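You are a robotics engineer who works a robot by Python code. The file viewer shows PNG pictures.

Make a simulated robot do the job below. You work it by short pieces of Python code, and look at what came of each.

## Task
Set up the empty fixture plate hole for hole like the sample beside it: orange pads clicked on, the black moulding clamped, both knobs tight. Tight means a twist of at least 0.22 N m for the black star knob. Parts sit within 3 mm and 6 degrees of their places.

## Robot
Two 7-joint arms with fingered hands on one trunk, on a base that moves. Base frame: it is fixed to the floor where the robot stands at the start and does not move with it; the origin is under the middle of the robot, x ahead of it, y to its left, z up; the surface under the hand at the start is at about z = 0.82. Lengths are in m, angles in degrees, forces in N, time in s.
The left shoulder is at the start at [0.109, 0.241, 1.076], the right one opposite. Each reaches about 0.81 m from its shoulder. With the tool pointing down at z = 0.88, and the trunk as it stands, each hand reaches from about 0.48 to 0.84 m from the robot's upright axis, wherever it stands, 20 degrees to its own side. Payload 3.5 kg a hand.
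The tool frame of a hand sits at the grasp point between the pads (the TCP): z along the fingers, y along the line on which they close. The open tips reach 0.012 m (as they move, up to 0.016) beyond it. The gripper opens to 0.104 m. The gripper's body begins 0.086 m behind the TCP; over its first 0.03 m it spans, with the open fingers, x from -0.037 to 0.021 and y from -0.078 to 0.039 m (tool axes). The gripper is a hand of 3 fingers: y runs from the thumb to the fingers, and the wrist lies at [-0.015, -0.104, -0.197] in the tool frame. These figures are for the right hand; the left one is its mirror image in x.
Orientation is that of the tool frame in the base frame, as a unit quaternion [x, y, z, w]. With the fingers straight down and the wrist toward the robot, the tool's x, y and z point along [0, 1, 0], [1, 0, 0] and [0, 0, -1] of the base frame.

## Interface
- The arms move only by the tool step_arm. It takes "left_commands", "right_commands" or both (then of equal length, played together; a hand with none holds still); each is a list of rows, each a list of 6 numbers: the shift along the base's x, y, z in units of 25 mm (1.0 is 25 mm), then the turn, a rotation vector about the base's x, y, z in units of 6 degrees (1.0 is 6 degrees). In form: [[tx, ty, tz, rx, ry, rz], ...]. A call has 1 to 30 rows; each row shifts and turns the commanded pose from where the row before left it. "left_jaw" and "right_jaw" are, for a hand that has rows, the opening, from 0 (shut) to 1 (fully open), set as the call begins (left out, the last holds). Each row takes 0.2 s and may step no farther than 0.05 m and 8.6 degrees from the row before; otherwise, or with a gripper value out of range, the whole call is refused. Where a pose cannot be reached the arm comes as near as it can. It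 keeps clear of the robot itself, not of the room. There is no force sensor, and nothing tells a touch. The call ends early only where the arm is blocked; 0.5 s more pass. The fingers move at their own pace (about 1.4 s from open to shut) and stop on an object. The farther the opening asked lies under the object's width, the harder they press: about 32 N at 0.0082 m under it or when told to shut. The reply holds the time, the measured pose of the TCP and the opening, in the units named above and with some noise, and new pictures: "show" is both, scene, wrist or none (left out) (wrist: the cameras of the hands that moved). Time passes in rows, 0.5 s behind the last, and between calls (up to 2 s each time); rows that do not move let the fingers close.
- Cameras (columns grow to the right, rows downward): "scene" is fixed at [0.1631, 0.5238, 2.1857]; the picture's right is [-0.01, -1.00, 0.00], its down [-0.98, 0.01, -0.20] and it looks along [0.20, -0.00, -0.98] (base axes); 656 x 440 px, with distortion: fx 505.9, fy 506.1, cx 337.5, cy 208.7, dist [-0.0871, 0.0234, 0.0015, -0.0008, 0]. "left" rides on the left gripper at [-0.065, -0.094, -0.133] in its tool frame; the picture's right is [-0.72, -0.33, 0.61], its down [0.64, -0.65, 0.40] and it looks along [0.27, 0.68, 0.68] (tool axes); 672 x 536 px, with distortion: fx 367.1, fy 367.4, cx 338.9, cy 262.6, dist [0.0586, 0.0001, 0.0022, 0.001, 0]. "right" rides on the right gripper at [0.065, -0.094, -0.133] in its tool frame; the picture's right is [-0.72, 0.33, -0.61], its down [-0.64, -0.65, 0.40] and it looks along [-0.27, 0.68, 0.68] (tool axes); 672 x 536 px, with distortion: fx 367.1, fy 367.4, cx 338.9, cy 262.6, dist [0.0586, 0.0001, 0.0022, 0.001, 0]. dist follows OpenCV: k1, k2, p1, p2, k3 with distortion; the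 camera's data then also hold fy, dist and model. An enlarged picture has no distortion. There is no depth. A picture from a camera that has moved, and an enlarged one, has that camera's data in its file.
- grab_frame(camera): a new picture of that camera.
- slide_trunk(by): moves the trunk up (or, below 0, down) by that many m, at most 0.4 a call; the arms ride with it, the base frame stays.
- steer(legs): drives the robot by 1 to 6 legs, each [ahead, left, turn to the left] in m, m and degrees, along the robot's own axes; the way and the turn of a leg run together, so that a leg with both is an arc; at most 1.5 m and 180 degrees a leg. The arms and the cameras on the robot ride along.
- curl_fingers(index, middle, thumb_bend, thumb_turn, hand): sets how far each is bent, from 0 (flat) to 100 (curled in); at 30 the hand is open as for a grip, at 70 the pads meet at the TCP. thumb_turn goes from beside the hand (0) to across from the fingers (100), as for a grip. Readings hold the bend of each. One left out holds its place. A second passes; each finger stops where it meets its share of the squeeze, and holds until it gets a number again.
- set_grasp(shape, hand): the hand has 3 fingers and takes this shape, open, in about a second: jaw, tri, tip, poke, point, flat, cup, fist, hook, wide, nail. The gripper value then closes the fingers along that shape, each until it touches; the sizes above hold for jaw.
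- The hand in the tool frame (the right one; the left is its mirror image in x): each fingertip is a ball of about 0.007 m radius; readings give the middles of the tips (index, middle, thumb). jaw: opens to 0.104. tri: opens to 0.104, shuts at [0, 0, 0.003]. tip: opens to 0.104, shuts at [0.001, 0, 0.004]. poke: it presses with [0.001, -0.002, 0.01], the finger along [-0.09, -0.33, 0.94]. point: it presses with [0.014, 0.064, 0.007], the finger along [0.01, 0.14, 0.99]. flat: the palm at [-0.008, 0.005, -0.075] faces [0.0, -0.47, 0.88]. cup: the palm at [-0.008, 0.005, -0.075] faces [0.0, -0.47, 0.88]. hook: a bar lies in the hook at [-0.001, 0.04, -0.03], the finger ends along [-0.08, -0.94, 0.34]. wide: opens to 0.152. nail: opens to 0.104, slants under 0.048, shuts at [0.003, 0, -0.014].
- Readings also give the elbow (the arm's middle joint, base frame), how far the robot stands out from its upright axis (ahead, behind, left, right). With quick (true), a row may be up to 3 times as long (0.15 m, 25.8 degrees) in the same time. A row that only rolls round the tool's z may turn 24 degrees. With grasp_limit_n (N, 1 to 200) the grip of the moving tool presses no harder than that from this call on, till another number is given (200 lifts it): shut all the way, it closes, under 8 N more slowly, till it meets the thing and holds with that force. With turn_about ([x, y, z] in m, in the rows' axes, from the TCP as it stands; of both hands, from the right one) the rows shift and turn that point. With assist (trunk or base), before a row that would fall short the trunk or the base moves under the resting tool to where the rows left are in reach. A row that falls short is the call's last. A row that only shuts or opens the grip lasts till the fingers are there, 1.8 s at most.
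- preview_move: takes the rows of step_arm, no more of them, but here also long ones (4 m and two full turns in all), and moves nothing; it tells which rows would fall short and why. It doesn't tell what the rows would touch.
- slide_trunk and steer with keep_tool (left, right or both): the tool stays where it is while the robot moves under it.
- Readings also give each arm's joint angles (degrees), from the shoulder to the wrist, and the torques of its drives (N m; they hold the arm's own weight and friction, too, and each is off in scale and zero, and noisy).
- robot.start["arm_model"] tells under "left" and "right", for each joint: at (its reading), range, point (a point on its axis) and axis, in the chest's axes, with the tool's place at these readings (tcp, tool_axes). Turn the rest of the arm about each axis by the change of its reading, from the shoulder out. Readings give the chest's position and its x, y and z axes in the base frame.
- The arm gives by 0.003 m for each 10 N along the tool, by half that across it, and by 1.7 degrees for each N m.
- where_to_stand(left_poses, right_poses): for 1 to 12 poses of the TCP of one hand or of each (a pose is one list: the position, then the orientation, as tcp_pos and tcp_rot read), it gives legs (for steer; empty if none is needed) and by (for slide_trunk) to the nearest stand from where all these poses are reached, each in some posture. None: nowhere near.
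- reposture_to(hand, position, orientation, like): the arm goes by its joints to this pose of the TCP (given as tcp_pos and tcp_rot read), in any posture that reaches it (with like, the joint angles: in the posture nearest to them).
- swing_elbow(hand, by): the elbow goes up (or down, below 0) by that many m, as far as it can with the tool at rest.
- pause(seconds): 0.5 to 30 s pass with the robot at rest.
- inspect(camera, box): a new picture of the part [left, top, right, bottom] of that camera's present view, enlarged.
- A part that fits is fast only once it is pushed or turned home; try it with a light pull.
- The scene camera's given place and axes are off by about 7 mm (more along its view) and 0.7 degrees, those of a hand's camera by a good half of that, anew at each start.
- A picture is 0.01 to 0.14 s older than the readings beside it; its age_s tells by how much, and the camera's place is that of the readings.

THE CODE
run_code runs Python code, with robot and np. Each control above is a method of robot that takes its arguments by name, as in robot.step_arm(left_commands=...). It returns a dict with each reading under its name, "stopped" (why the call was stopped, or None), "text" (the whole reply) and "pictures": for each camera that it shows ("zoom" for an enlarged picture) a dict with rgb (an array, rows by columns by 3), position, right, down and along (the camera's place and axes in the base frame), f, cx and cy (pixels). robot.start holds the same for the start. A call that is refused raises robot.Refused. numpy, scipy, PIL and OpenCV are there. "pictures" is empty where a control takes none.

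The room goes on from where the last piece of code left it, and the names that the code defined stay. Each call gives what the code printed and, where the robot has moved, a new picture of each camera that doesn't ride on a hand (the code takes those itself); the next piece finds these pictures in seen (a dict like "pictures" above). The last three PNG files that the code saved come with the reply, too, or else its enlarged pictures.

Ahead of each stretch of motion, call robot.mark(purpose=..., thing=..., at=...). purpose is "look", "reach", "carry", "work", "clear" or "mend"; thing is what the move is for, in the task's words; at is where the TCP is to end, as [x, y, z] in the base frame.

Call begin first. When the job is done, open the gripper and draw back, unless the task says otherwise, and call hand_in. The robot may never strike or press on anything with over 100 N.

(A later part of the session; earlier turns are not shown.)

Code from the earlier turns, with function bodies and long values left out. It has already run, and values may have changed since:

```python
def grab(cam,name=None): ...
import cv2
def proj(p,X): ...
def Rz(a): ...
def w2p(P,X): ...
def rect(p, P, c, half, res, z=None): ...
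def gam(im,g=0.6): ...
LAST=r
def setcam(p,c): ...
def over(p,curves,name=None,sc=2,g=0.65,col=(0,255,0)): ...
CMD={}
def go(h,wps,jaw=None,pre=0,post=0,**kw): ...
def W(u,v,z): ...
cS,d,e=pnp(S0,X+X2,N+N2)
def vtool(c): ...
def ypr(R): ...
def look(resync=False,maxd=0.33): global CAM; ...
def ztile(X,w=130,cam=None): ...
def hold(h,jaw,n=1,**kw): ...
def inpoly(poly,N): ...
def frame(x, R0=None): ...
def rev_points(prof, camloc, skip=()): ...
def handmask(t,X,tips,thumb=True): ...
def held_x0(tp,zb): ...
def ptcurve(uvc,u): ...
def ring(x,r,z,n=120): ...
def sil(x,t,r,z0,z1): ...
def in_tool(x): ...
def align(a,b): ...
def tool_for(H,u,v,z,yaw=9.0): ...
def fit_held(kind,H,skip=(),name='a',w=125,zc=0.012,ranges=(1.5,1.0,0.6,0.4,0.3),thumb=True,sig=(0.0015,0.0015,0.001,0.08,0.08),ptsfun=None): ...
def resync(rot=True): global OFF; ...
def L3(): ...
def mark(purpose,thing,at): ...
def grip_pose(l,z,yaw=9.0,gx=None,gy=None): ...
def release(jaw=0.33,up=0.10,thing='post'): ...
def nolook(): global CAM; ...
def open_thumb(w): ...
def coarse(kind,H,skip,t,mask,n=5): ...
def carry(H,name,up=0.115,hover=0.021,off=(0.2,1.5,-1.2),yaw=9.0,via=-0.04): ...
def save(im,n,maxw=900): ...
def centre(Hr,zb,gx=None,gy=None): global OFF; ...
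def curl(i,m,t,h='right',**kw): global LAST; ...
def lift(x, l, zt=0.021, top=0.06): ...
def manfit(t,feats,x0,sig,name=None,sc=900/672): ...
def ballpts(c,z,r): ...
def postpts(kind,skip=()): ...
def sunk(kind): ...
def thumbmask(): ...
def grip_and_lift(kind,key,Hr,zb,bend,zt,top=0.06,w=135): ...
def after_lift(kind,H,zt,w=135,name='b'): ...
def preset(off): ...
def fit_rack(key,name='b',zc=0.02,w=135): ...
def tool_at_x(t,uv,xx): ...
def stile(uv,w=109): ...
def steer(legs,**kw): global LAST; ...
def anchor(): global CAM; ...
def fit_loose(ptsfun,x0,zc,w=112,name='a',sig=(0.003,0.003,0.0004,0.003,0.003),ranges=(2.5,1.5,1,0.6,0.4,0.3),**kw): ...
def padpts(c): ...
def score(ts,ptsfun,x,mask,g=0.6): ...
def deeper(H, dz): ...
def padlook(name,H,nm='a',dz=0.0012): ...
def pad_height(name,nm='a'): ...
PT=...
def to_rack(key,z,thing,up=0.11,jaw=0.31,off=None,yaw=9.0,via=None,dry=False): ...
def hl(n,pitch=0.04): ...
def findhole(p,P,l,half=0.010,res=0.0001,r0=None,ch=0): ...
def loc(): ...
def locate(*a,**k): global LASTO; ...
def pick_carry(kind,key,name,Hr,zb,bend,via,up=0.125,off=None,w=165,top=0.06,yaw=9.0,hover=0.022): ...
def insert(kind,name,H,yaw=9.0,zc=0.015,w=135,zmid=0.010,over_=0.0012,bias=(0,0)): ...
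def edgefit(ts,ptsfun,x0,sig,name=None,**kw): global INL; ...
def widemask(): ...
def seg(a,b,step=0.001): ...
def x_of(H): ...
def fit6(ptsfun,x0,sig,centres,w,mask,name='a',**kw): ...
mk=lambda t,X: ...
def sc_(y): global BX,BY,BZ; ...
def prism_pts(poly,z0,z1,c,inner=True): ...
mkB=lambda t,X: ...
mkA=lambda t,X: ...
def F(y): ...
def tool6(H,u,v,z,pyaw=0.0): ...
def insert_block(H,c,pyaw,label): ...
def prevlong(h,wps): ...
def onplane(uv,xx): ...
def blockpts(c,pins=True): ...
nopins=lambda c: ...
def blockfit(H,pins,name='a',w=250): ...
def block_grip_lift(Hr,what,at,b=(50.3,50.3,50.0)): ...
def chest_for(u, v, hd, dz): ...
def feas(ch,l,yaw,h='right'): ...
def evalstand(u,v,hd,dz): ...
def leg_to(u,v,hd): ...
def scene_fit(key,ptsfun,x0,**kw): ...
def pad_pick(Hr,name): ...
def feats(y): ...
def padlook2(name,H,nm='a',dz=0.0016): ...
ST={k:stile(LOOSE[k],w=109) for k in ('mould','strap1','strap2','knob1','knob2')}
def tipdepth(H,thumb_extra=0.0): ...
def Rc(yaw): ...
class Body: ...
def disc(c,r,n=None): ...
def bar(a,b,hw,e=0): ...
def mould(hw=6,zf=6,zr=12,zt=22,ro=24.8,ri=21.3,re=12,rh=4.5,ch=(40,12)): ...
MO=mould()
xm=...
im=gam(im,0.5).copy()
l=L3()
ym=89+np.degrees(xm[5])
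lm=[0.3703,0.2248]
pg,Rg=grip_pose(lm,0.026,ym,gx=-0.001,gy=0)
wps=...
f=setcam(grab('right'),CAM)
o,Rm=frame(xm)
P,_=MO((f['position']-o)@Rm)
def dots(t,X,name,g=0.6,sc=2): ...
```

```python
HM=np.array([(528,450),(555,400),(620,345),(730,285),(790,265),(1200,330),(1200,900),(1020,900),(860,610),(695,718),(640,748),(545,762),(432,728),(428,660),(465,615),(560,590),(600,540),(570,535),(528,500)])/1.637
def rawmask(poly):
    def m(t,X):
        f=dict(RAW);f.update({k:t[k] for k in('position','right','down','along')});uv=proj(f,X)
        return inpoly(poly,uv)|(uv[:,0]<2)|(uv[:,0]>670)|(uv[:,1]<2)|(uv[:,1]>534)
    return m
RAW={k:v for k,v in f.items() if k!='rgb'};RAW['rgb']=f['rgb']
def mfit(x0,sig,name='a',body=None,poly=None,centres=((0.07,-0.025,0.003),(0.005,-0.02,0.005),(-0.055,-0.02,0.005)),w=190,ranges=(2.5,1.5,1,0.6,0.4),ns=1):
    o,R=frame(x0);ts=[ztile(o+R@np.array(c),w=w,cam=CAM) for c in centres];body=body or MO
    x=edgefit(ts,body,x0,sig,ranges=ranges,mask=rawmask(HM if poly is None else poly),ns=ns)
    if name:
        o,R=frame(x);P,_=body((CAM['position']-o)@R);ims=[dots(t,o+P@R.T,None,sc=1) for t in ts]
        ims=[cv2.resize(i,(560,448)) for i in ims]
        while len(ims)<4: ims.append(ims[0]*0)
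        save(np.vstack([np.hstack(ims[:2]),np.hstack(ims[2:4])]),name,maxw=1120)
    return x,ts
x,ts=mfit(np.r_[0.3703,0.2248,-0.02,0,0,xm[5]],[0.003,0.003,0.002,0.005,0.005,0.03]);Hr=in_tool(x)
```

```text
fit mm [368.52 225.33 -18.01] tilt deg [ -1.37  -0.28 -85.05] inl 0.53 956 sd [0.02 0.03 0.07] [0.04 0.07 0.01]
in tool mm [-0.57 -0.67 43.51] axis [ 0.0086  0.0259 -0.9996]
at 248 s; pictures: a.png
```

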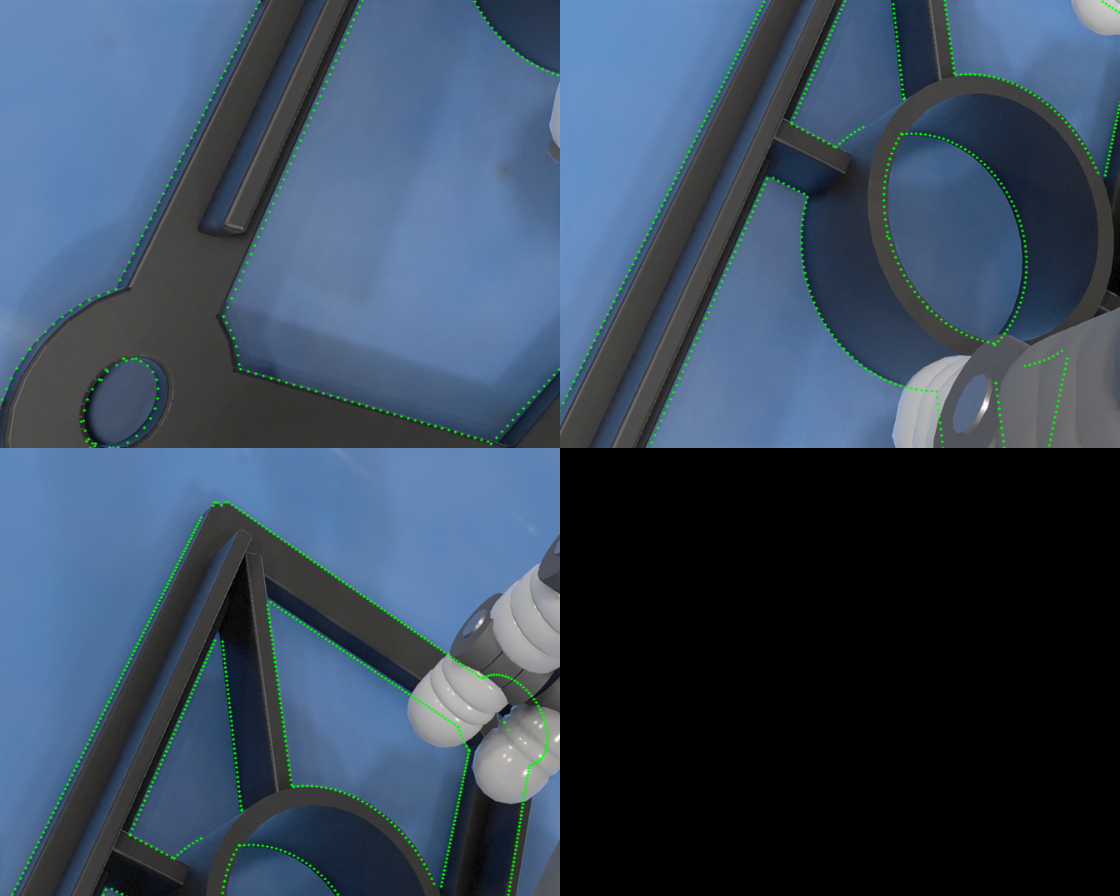

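```python
x,ts=mfit(np.r_[0.369,0.226,-0.02,0,0,xm[5]],[0.003,0.003,0.00005,0.00005,0.00005,0.03],name=None);Hr=in_tool(x)
o,Rm=frame(x);P,_=MO((CAM['position']-o)@Rm)
TT=[ztile(o+Rm@np.array(c),w=112,cam=CAM) for c in ((0.072,-0.036,0.003),(-0.07,-0.032,0.005),(0.0,-0.03,0.008),(0,0,0.012))]
dots(TT[0],o+P@Rm.T,'a',g=0.5);dots(TT[1],o+P@Rm.T,'b',g=0.5);dots(TT[2],o+P@Rm.T,'c',g=0.5)
```

```text
fit mm [368.84 225.78 -20.13] tilt deg [ -0.    -0.   -84.79] inl 0.49 905 sd [0.01 0.02 0.03] [0.   0.   0.01]
in tool mm [-0.85 -0.2  45.62] axis [ 0.0017  0.0025 -1.    ]
at 248 s; pictures: a.png, b.png, c.png
```

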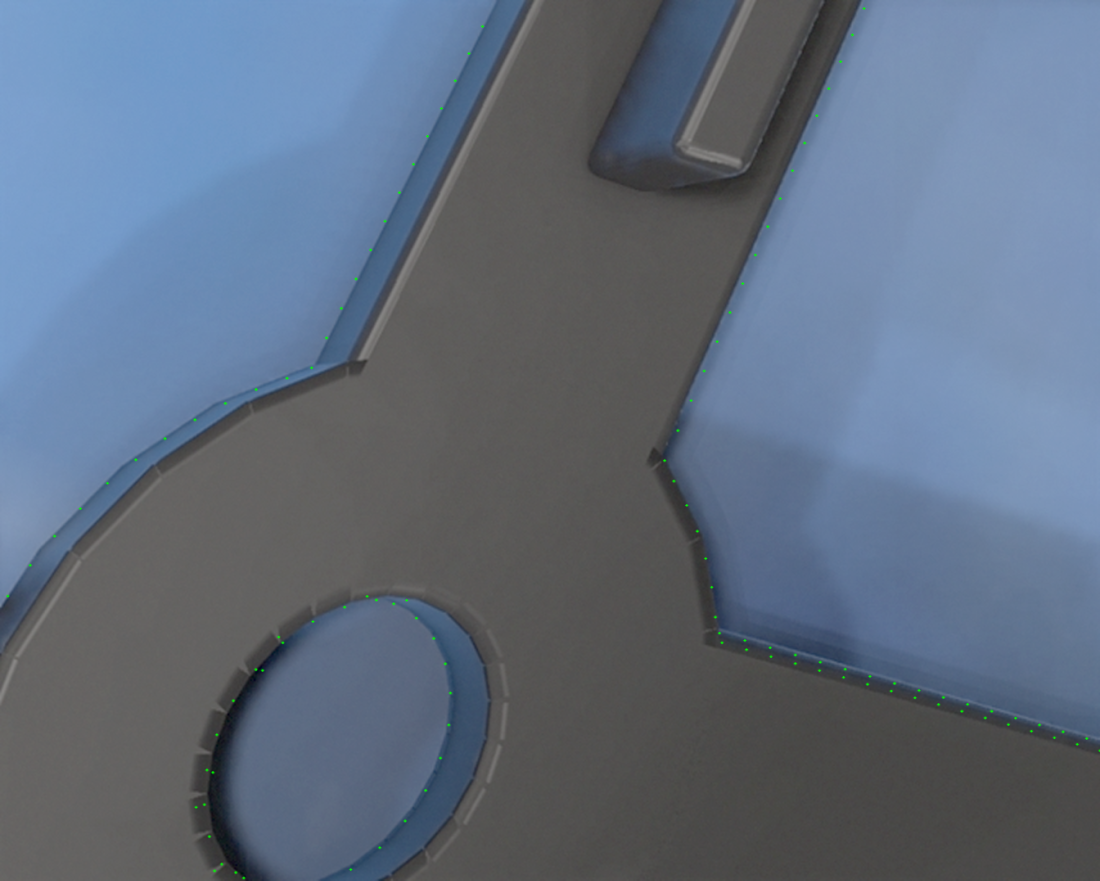

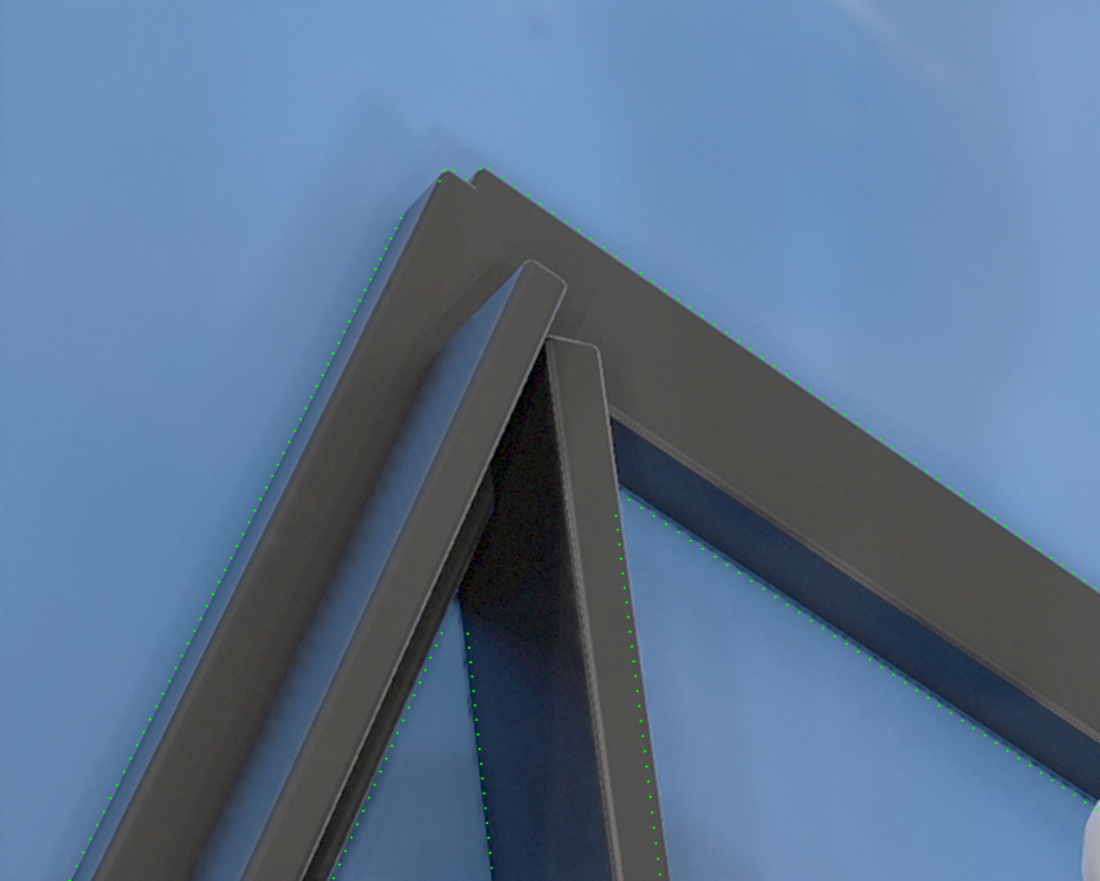

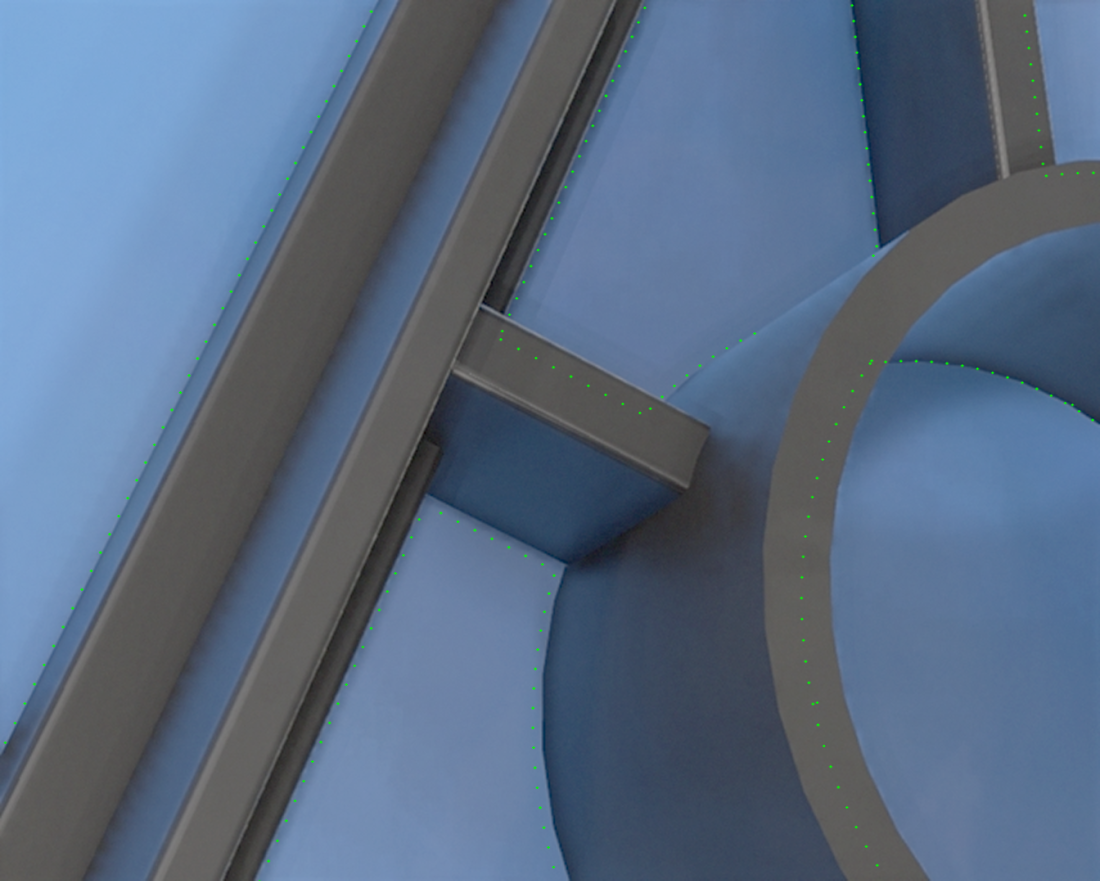

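```python
def mould(hw=5.8,zf=6,zr=14,zt=24,ro=24.5,ri=21.0,re=12,rh=4.5,hs=1.9,ch=(40,12)):
    it=[(bar((-80,-40),(80,-40),hw,4),zf),(bar((-80,-40),(-80,40),hw,4),zf),(bar((-80,40),(ch[0],40),hw,4),zf),(bar((ch[0],40),(80,ch[1]),hw,4),zf),(bar((80,ch[1]),(80,-40),hw,4),zf),
        (disc((-80,40),re),zf),(disc((80,-40),re),zf),(bar((-71,-40),(62,-40),1.5),14),(bar((-64,40),(36,40),1.5),14),
        (bar((0,-39),(0,39),hs),zr),(bar((-72,-36),(53,26.5),hs),zr),(disc((0,0),ro),zt),(disc((0,0),ri),0,zt),(disc((-80,40),rh),0,zf),(disc((80,-40),rh),0,zf)]
    return Body(it)
MO=mould()
TA=TT+[ztile(o+Rm@np.array(c),w=112,cam=CAM) for c in ((0.04,-0.036,0.003),(0.065,0.015,0.003))]
x=edgefit(TA,MO,x,[0.003,0.003,0.002,0.02,0.02,0.03],ranges=(0.8,0.6,0.4,0.3),mask=rawmask(HM),ns=1)
o,Rm=frame(x);P,_=MO((CAM['position']-o)@Rm)
dots(TT[0],o+P@Rm.T,'a',g=0.5);dots(TT[1],o+P@Rm.T,'b',g=0.5);dots(TT[3],o+P@Rm.T,'c',g=0.5);Hr=in_tool(x)
```

```text
fit mm [368.65 225.85 -19.58] tilt deg [ -0.43  -0.24 -84.84] inl 0.87 796 sd [0.02 0.03 0.05] [0.03 0.05 0.02]
in tool mm [-0.66 -0.14 45.08] axis [ 0.0066  0.0096 -0.9999]
at 248 s; pictures: a.png, b.png, c.png
```

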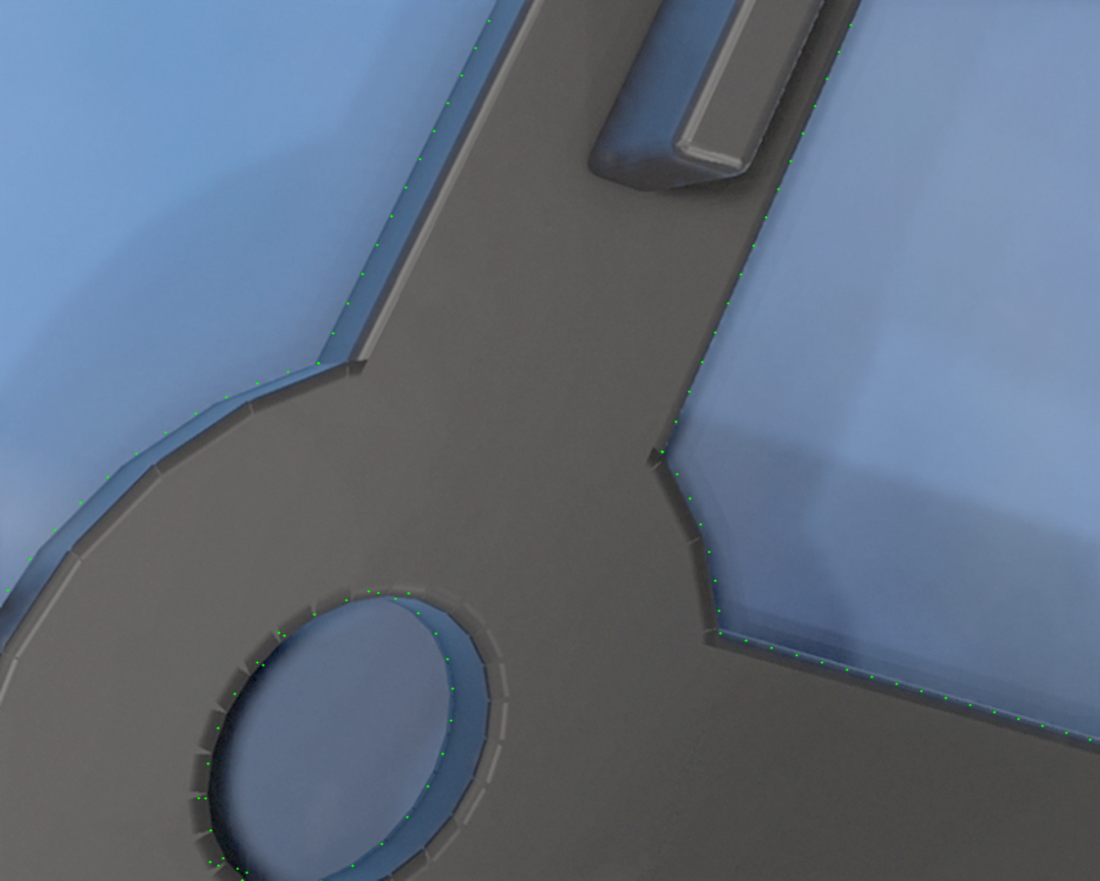

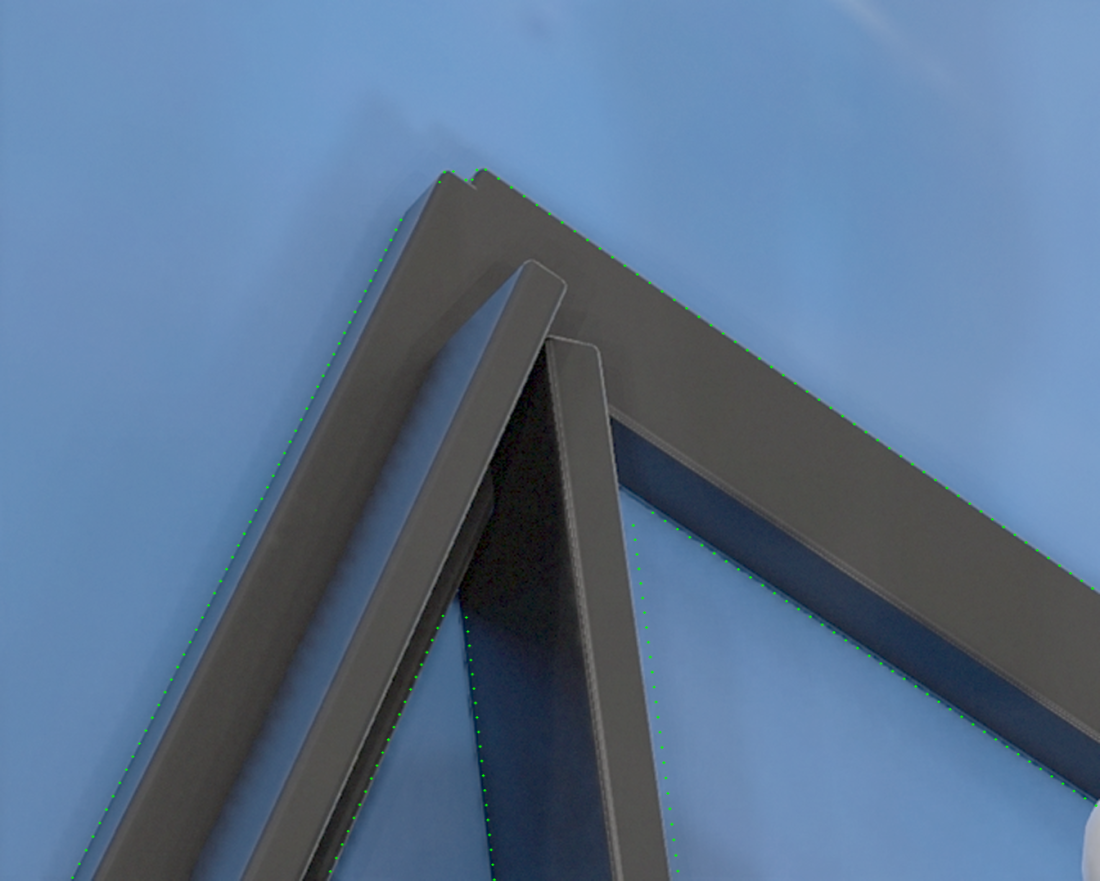

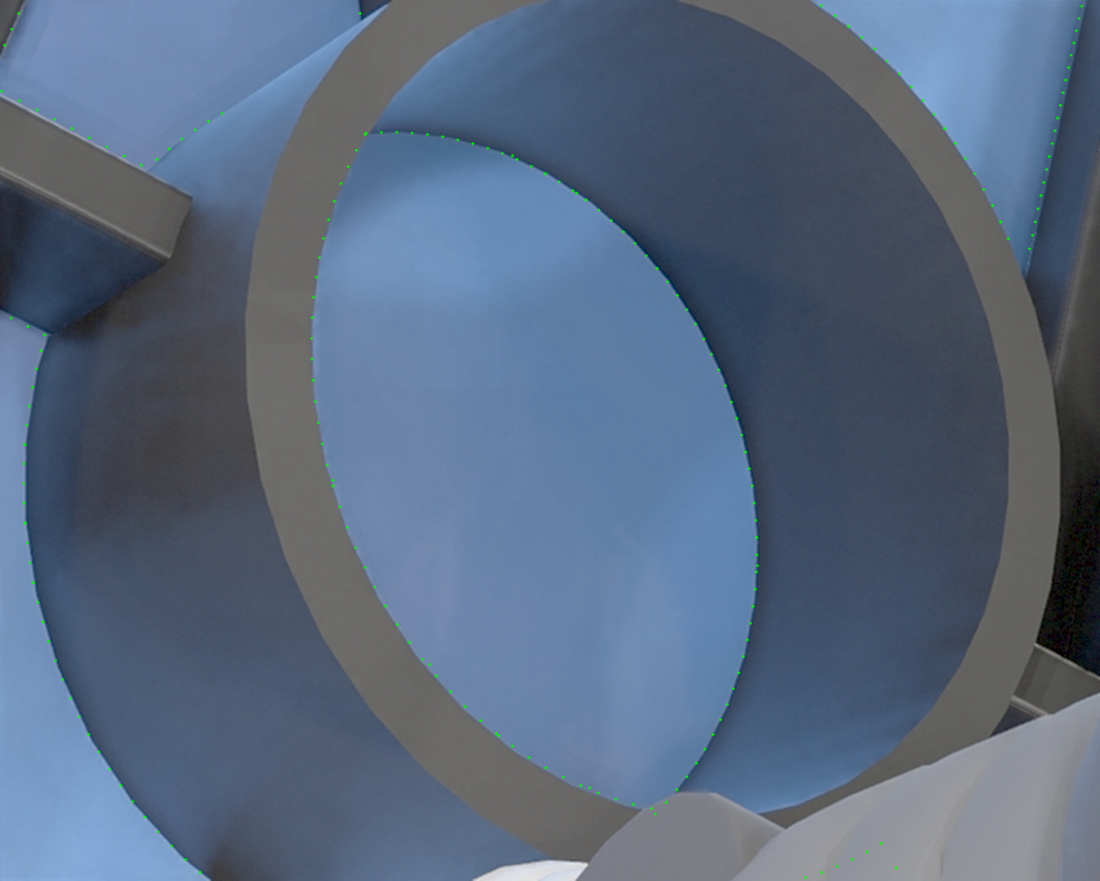

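```python
xtab=x.copy()
d=CMD['right'][1]@(np.array([-0.00075,-0.00015,0.0453])-[-0.001,0,0.0195]);p1=CMD['right'][0]+d
go('right',[(p1+[0,0,0.008],None,0.012),(p1,None,0.006)])
nolook();x,ts=mfit(np.r_[xtab[:2],-0.02,0,0,xtab[5]],[0.003,0.003,0.002,0.005,0.005,0.03],name='a',w=170);Hr=in_tool(x)
if np.linalg.norm(Hr[0][:2]-[-0.001,0])<0.002 and 0.017<Hr[0][2]<0.0215:
    curl(54.1,54.8,54.1)
    mark('carry','black moulding onto the brass pins and pads',W(0,0,0.0655))
    p0=CMD['right'][0];go('right',[(p0+[0,0,0.012],None,0.008),(p0+[0,0,0.05],None,0.02)])
    nolook();x,ts=mfit(x_of(Hr),[0.003,0.003,0.003,0.1,0.1,0.05],name='b',w=170,ranges=(4,2.5,1.5,1,0.6,0.4),ns=3);H=in_tool(x)
```

```text
t 249.5 tcp(plate) mm [367.4 225.6  -0.6] read-cmd mm [ 0.6  1.7 -0.8] deg [ 0.09 -0.24 -0.08] w 0.0623
   tips [[0.0059, 0.0376, 0.0042], [-0.0104, 0.0395, 0.0044], [0.0003, -0.0401, 0.0033]] q [88.1, 94.6, -124.9, 120.5, 20.6, -59.4, 111.6] tq [2.83, 1.52, 4.67, 0.82, -0.46, -0.16, -0.03] chestz 1.2296
read tcp(plate) mm [367.71 225.28  -0.73] ypr [ 4.08 -0.15  0.1 ] read-cmd(plate) [-1.33  0.52 -0.93]
fit mm [368.85 225.46 -20.03] tilt deg [ -0.36  -0.27 -84.87] inl 0.82 695 sd [0.02 0.03 0.05] [0.04 0.06 0.02]
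in tool mm [-1.15  0.23 19.3 ] axis [ 0.007   0.0085 -0.9999]
t 250.6 tcp(plate) mm [367.5 225.7  -0.1] read-cmd mm [ 0.7  1.6 -0.3] deg [ 0.09 -0.24 -0.08] w 0.0435
   tips [[0.0064, 0.0271, 0.0042], [-0.0114, 0.0273, 0.0042], [0.0013, -0.0302, 0.0037]] q [88.1, 94.7, -124.8, 120.6, 20.6, -59.4, 111.5] tq [3.41, 1.9, 4.48, 0.68, -0.33, -0.1, -0.07] chestz 1.2296
   bend [54.0, 55.0, 54.0, 100.0] None
t 251.8 tcp(plate) mm [367.5 227.7  51.6] read-cmd mm [2.7 1.9 1.4] deg [ 0.09 -0.24 -0.08] w 0.0434
   tips [[0.0058, 0.0256, 0.0034], [-0.0112, 0.0263, 0.0028], [0.0011, -0.0325, 0.0036]] q [90.6, 101.3, -116.2, 126.6, 29.1, -64.6, 100.1] tq [2.74, 1.22, 5.27, 1.33, -0.54, -0.11, 0.04] chestz 1.2296
read tcp(plate) mm [367.04 227.14  51.45] ypr [ 4.1  -0.16  0.09] read-cmd(plate) [-2.    2.38  1.25]
fit mm [368.5  225.26  31.72] tilt deg [  0.43  -1.71 -84.71] inl 0.78 693 sd [0.02 0.03 0.06] [0.04 0.06 0.02]
in tool mm [-1.65 -1.8  19.72] axis [ 0.0308 -0.0072 -0.9995]
at 252 s; pictures: scene, a.png, b.png
```

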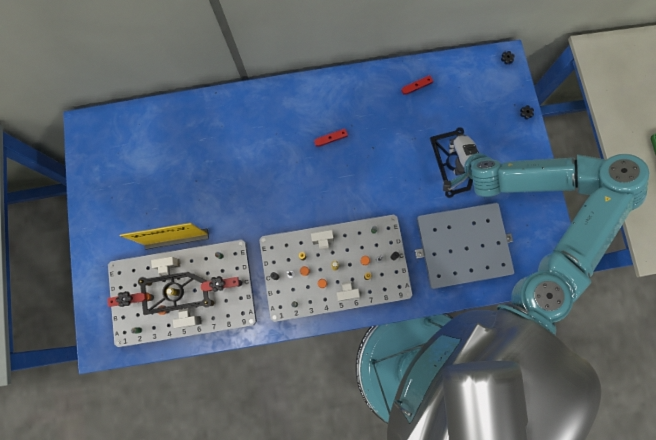

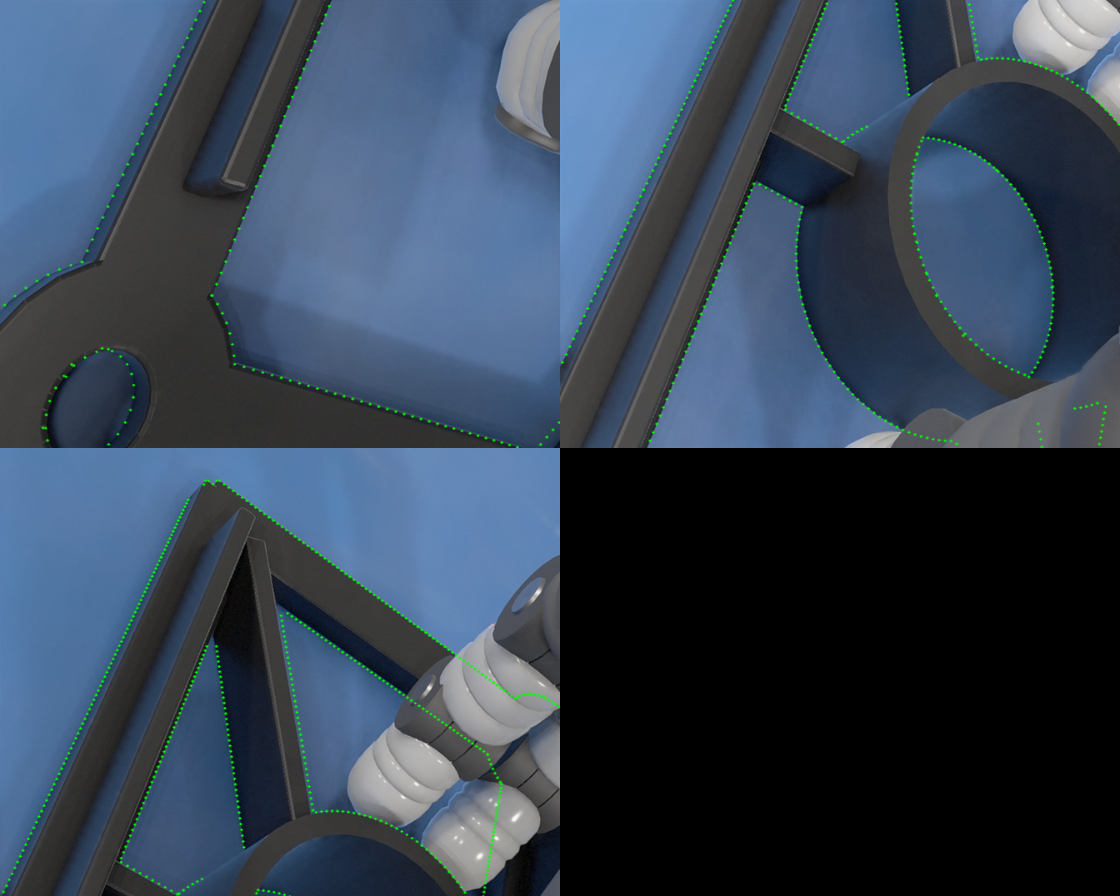

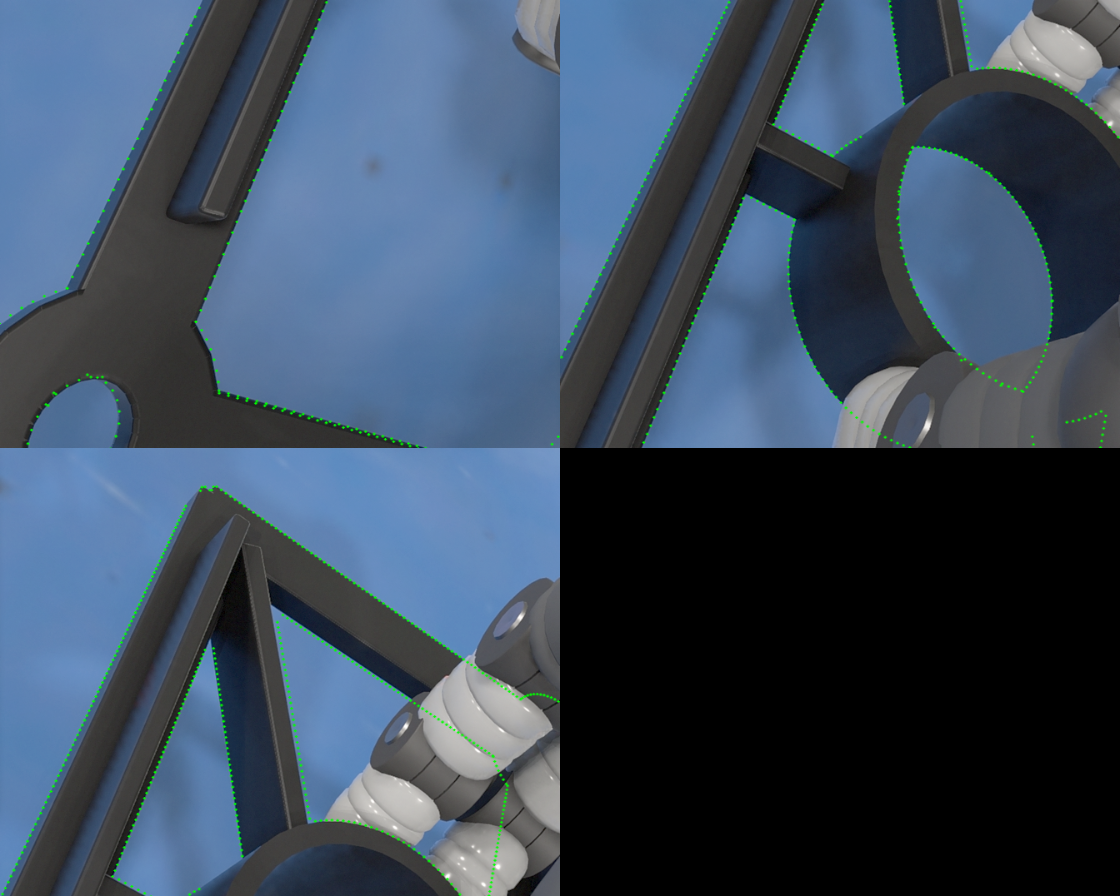

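```python
def unbias(H): 
    a=H[1][:,2];b=a-[0.005,0.006,0];b/=np.linalg.norm(b);return (H[0],align(a,b)@H[1])
H=unbias(H);CMD['right']=list(vtool(CAM));l=L3()
def T6(u,v,z,py): 
    p,R=tool6(H,u,v,z,py);return p,R
wps=[(*T6(0.34,0.205,0.085,-80),0.04),(*T6(0.24,0.145,0.112,-55),0.04),(*T6(0.02,0.012,0.112,0),0.04),(*T6(0,0,0.102,0),0.02),(*T6(0,0,0.070,0),0.012)]
prevlong('right',wps)
go('right',wps)
look();x,ts=mfit(x_of(H),[0.003,0.003,0.003,0.1,0.1,0.05],name='a',w=170,ranges=(2.5,1.5,1,0.6,0.4),ns=3);H=unbias(in_tool(x))
def eyes(H):
    x=x_of(H);o,Rp=frame(x);e=[w2p(PT,o+Rp@[a,b,0])-[a,b,0] for a,b in((-0.08,0.04),(0.08,-0.04))];print('eye D3',np.round(e[0]*1000,2),'eye B7',np.round(e[1]*1000,2),'pose',np.round(x[:3]*1000,2),np.round(np.degrees(x[3:]),2));return e
e=eyes(H)
```

```text
every row is in reach
right fingertips at the last pose, as now bent (base frame): [[0.279, 0.555, 0.924], [0.297, 0.556, 0.925], [0.283, 0.497, 0.925]]
t 255.7 tcp(plate) mm [-2.5 -2.5 90.1] read-cmd mm [-1.8  0.   0.4] deg [ 0.17  0.11 -0.06] w 0.0432
   tips [[0.0058, 0.0256, 0.0034], [-0.0112, 0.0263, 0.0028], [0.0011, -0.0325, 0.0036]] q [91.8, 44.1, -106.1, 122.1, 44.7, -52.8, 62.5] tq [10.74, 1.03, 6.03, 1.18, -0.2, 0.32, -0.08] chestz 1.2309
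6 holes d [-0.16 -0.22  0.21] [-0.042 -0.041  0.018] e mm 0.015 r 5.225
visual tcp(plate) mm [ 0.23 -1.78 88.49] ypr [88.73  0.51  1.54] vis-cmd(plate) mm [ 2.46 -1.02 -1.25]
fit mm [ 2.38 -0.79 68.66] tilt deg [ 0.4  -0.16 -0.3 ] inl 0.78 684 sd [0.03 0.02 0.07] [0.08 0.04 0.02]
in tool mm [-1.88 -1.76 19.8 ] axis [ 0.0342 -0.0074 -0.9994]
eye D3 [ 2.59 -0.37 69.11] eye B7 [ 2.16 -1.21 68.22] pose [ 2.38 -0.79 68.66] [ 0.18  0.22 -0.3 ]
at 256 s; pictures: scene, a.png
```

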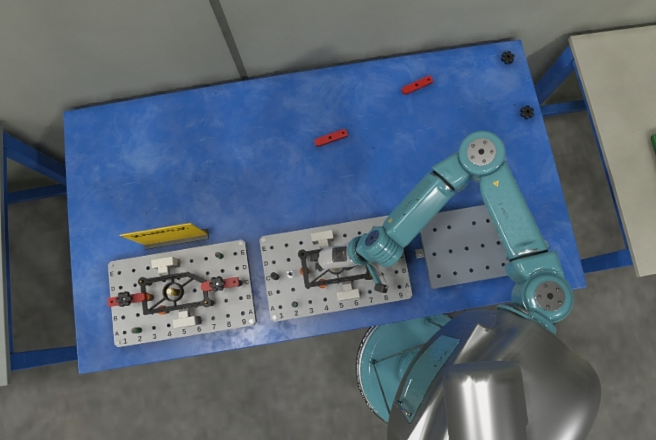

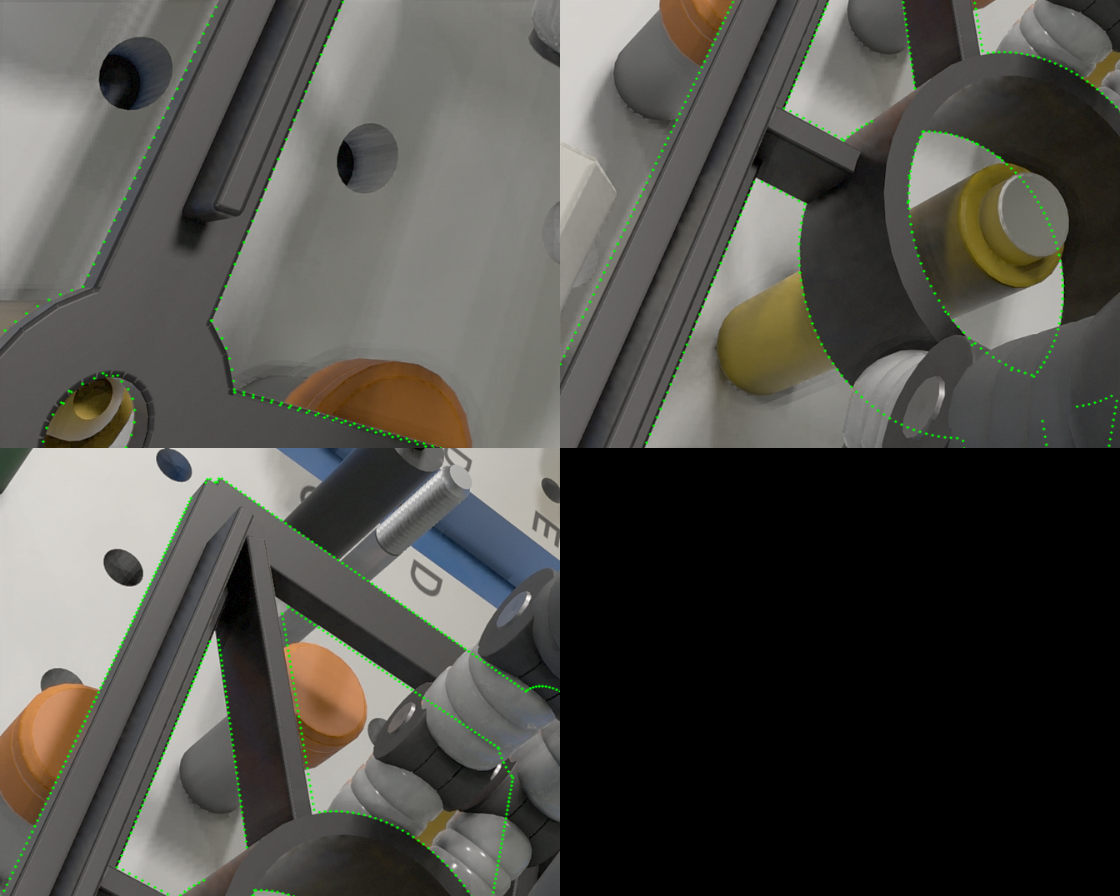

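```python
resync();p1,R1=tool6(H,0,0,0.0645,0)
go('right',[(p1,R1,0.002)],quiet=True)
look();x,ts=mfit(x_of(H),[0.003,0.003,0.003,0.1,0.1,0.05],name='a',w=170,ranges=(1.5,1,0.6,0.4),ns=1);H=unbias(in_tool(x));e=eyes(H)
t=stile(proj(cS,W(-0.06,0.03,0.06)),w=50);o,Rp=frame(x_of(H));P,_=MO((t['position']-o)@Rp);dots(t,o+P@Rp.T,'b')
```

```text
OFF [13.93 -3.72 -0.12]
6 holes d [1.35 0.05 0.22] [-0.063 -0.014  0.025] e mm 0.007 r 5.224
visual tcp(plate) mm [-3.76 -0.91 84.91] ypr [88.95  0.95  1.62] vis-cmd(plate) mm [-1.53  0.03  0.59]
fit mm [-1.48  0.06 65.07] tilt deg [ 0.29 -0.59 -0.08] inl 0.78 684 sd [0.03 0.02 0.07] [0.08 0.04 0.02]
in tool mm [-1.91 -1.75 19.82] axis [ 0.0351 -0.0075 -0.9994]
eye D3 [-1.42  0.17 64.85] eye B7 [-1.53 -0.06 65.3 ] pose [-1.48  0.06 65.07] [ 0.07 -0.2  -0.08]
at 257 s; pictures: scene, a.png, b.png
```

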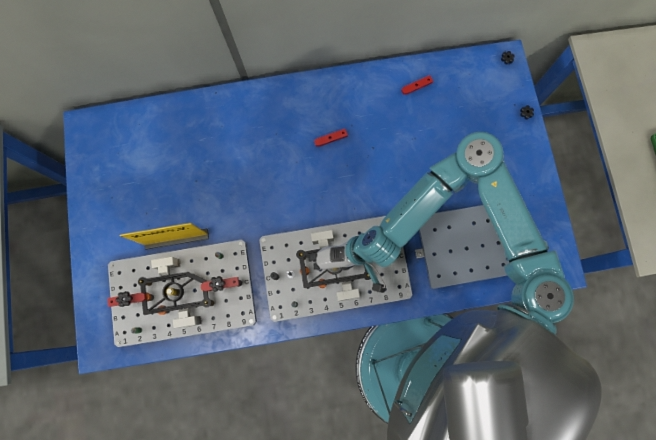

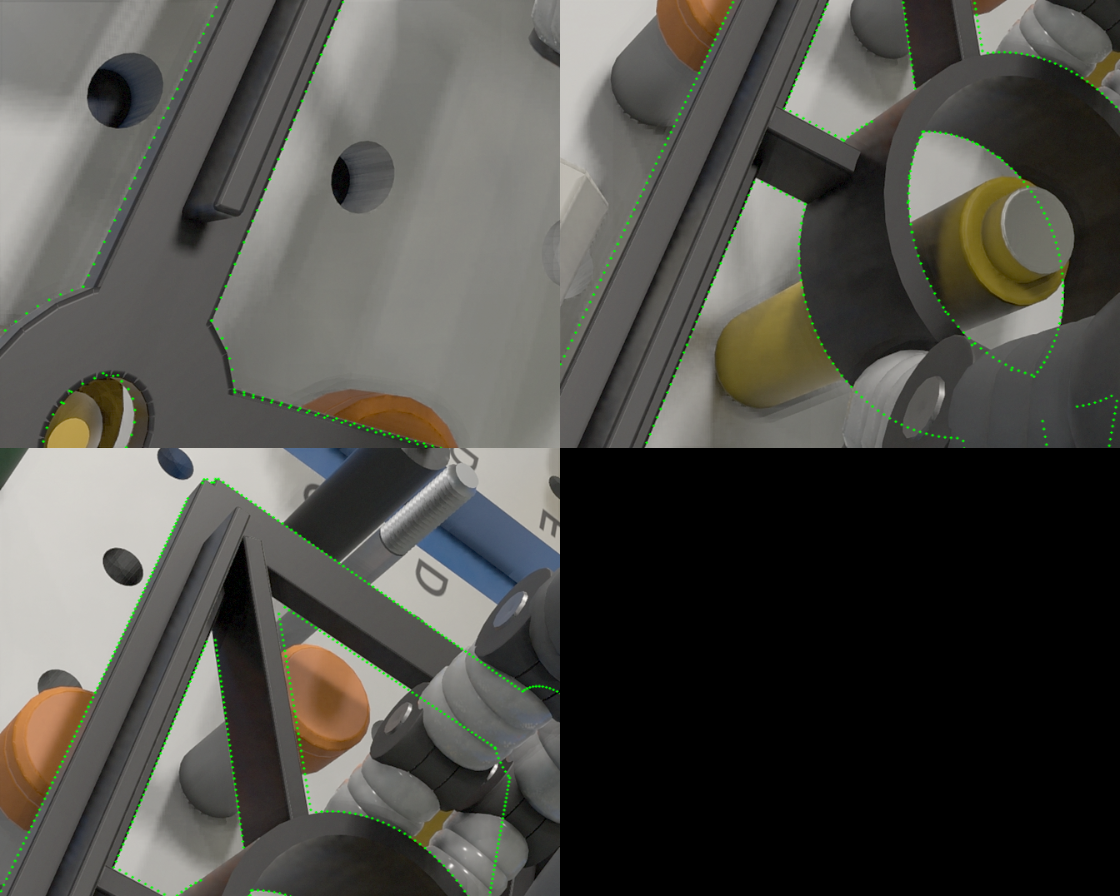

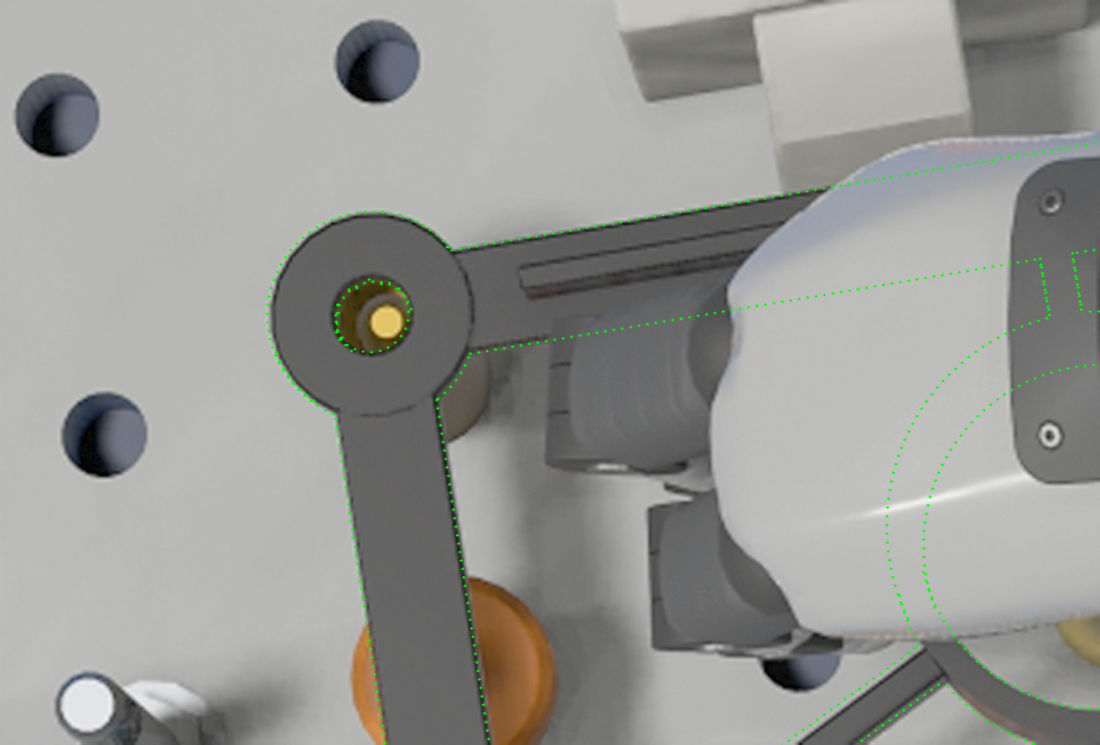

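```python
p0=CMD['right'][0]+Rz(PT[3])@[0.0009,0,-0.0015]
go('right',[(p0,None,0.002),(p0-[0,0,0.010],None,0.003)])
look();x,ts=mfit(x_of(H),[0.003,0.003,0.003,0.1,0.1,0.05],name='a',w=170,ranges=(2.5,1.5,1,0.6,0.4),ns=3);H=unbias(in_tool(x));e=eyes(H)
```

```text
t 257.9 tcp(plate) mm [-4.3 -2.  73.7] read-cmd mm [-1.5  2.7  0.9] deg [-0.16 -0.08 -0.05] w 0.0431
   tips [[0.0058, 0.0256, 0.0034], [-0.0112, 0.0263, 0.0028], [0.0011, -0.0325, 0.0036]] q [89.7, 42.9, -106.3, 119.9, 43.3, -51.8, 62.2] tq [10.76, 0.35, 5.94, 1.02, -0.39, 0.43, 0.02] chestz 1.2312
5 holes d [ 0.78 -0.38  1.3 ] [ 0.005 -0.06  -0.037] e mm 0.009 r 5.221
visual tcp(plate) mm [-3.11 -2.11 73.85] ypr [88.98  0.92  1.61] vis-cmd(plate) mm [-1.79 -1.18  1.03]
fit mm [-0.75 -0.66 53.98] tilt deg [ 1.67 -0.83 -0.06] inl 0.74 683 sd [0.03 0.02 0.07] [0.08 0.04 0.02]
in tool mm [-2.4  -1.75 19.83] axis [ 0.0592 -0.0068 -0.9982]
eye D3 [-0.71 -0.59 54.38] eye B7 [-0.78 -0.74 53.59] pose [-0.75 -0.66 53.98] [ 1.45 -0.44 -0.06]
at 258 s; pictures: scene, a.png
```

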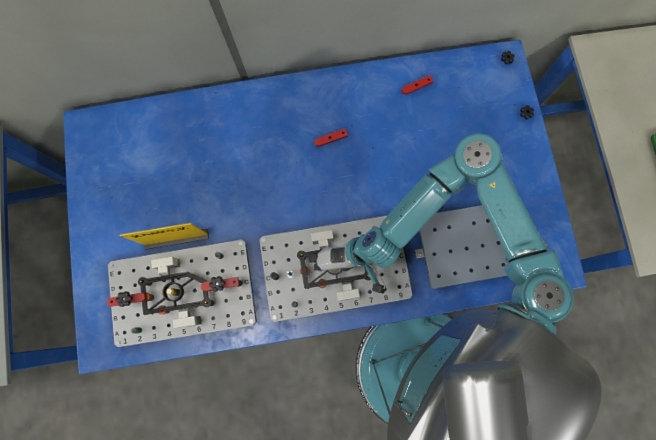

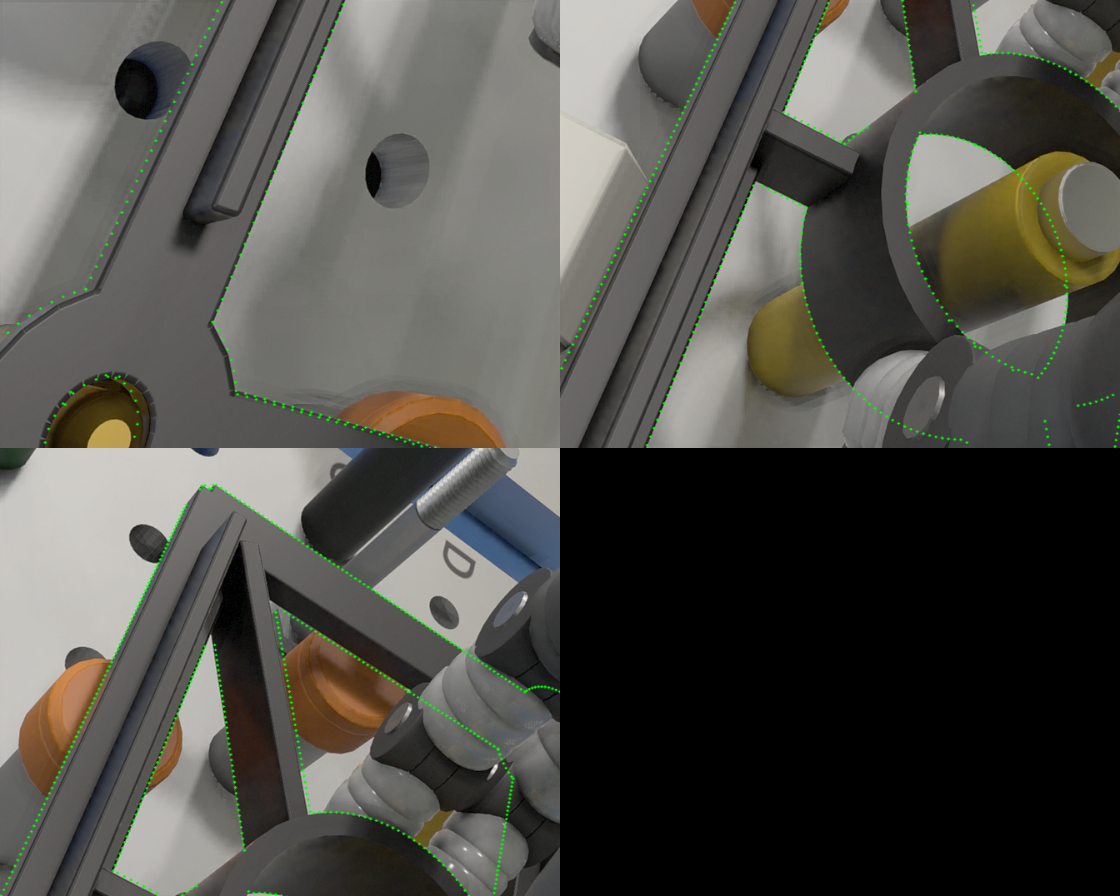

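```python
p0=CMD['right'][0]
go('right',[(p0+Rz(PT[3])@[0.0007,0.001,-0.003],None,0.003),(p0+Rz(PT[3])@[0.0007,0.001,-0.0088],None,0.003)])
look();x,ts=mfit(x_of(H),[0.003,0.003,0.003,0.1,0.1,0.05],name='a',w=170,ranges=(2.5,1.5,1,0.6,0.4),ns=3);H=unbias(in_tool(x));e=eyes(H)
```

```text
t 259.0 tcp(plate) mm [-3.  -0.3 65.2] read-cmd mm [-0.8  2.3  1.2] deg [-0.17 -0.08 -0.16] w 0.0431
   tips [[0.0058, 0.0256, 0.0034], [-0.0112, 0.0263, 0.0028], [0.0011, -0.0325, 0.0036]] q [88.4, 43.1, -106.6, 119.4, 41.7, -51.1, 62.3] tq [9.55, 0.18, 5.16, 0.46, -0.23, 0.28, -0.15] chestz 1.2316
4 holes d [ 1.56 -0.39  0.92] [-0.051 -0.02  -0.05 ] e mm 0.007 r 5.229
visual tcp(plate) mm [-1.64 -0.93 65.12] ypr [88.95  0.85  1.58] vis-cmd(plate) mm [-1.02 -1.    1.1 ]
fit mm [ 0.57 -0.01 45.71] tilt deg [-0.08 -0.11 -0.08] inl 0.74 670 sd [0.03 0.02 0.07] [0.08 0.04 0.02]
in tool mm [-1.83 -1.73 19.39] axis [ 0.0265 -0.0126 -0.9996]
eye D3 [ 0.62  0.1  45.88] eye B7 [ 0.51 -0.12 45.54] pose [ 0.57 -0.01 45.71] [-0.31  0.28 -0.08]
at 259 s; pictures: scene, a.png
```

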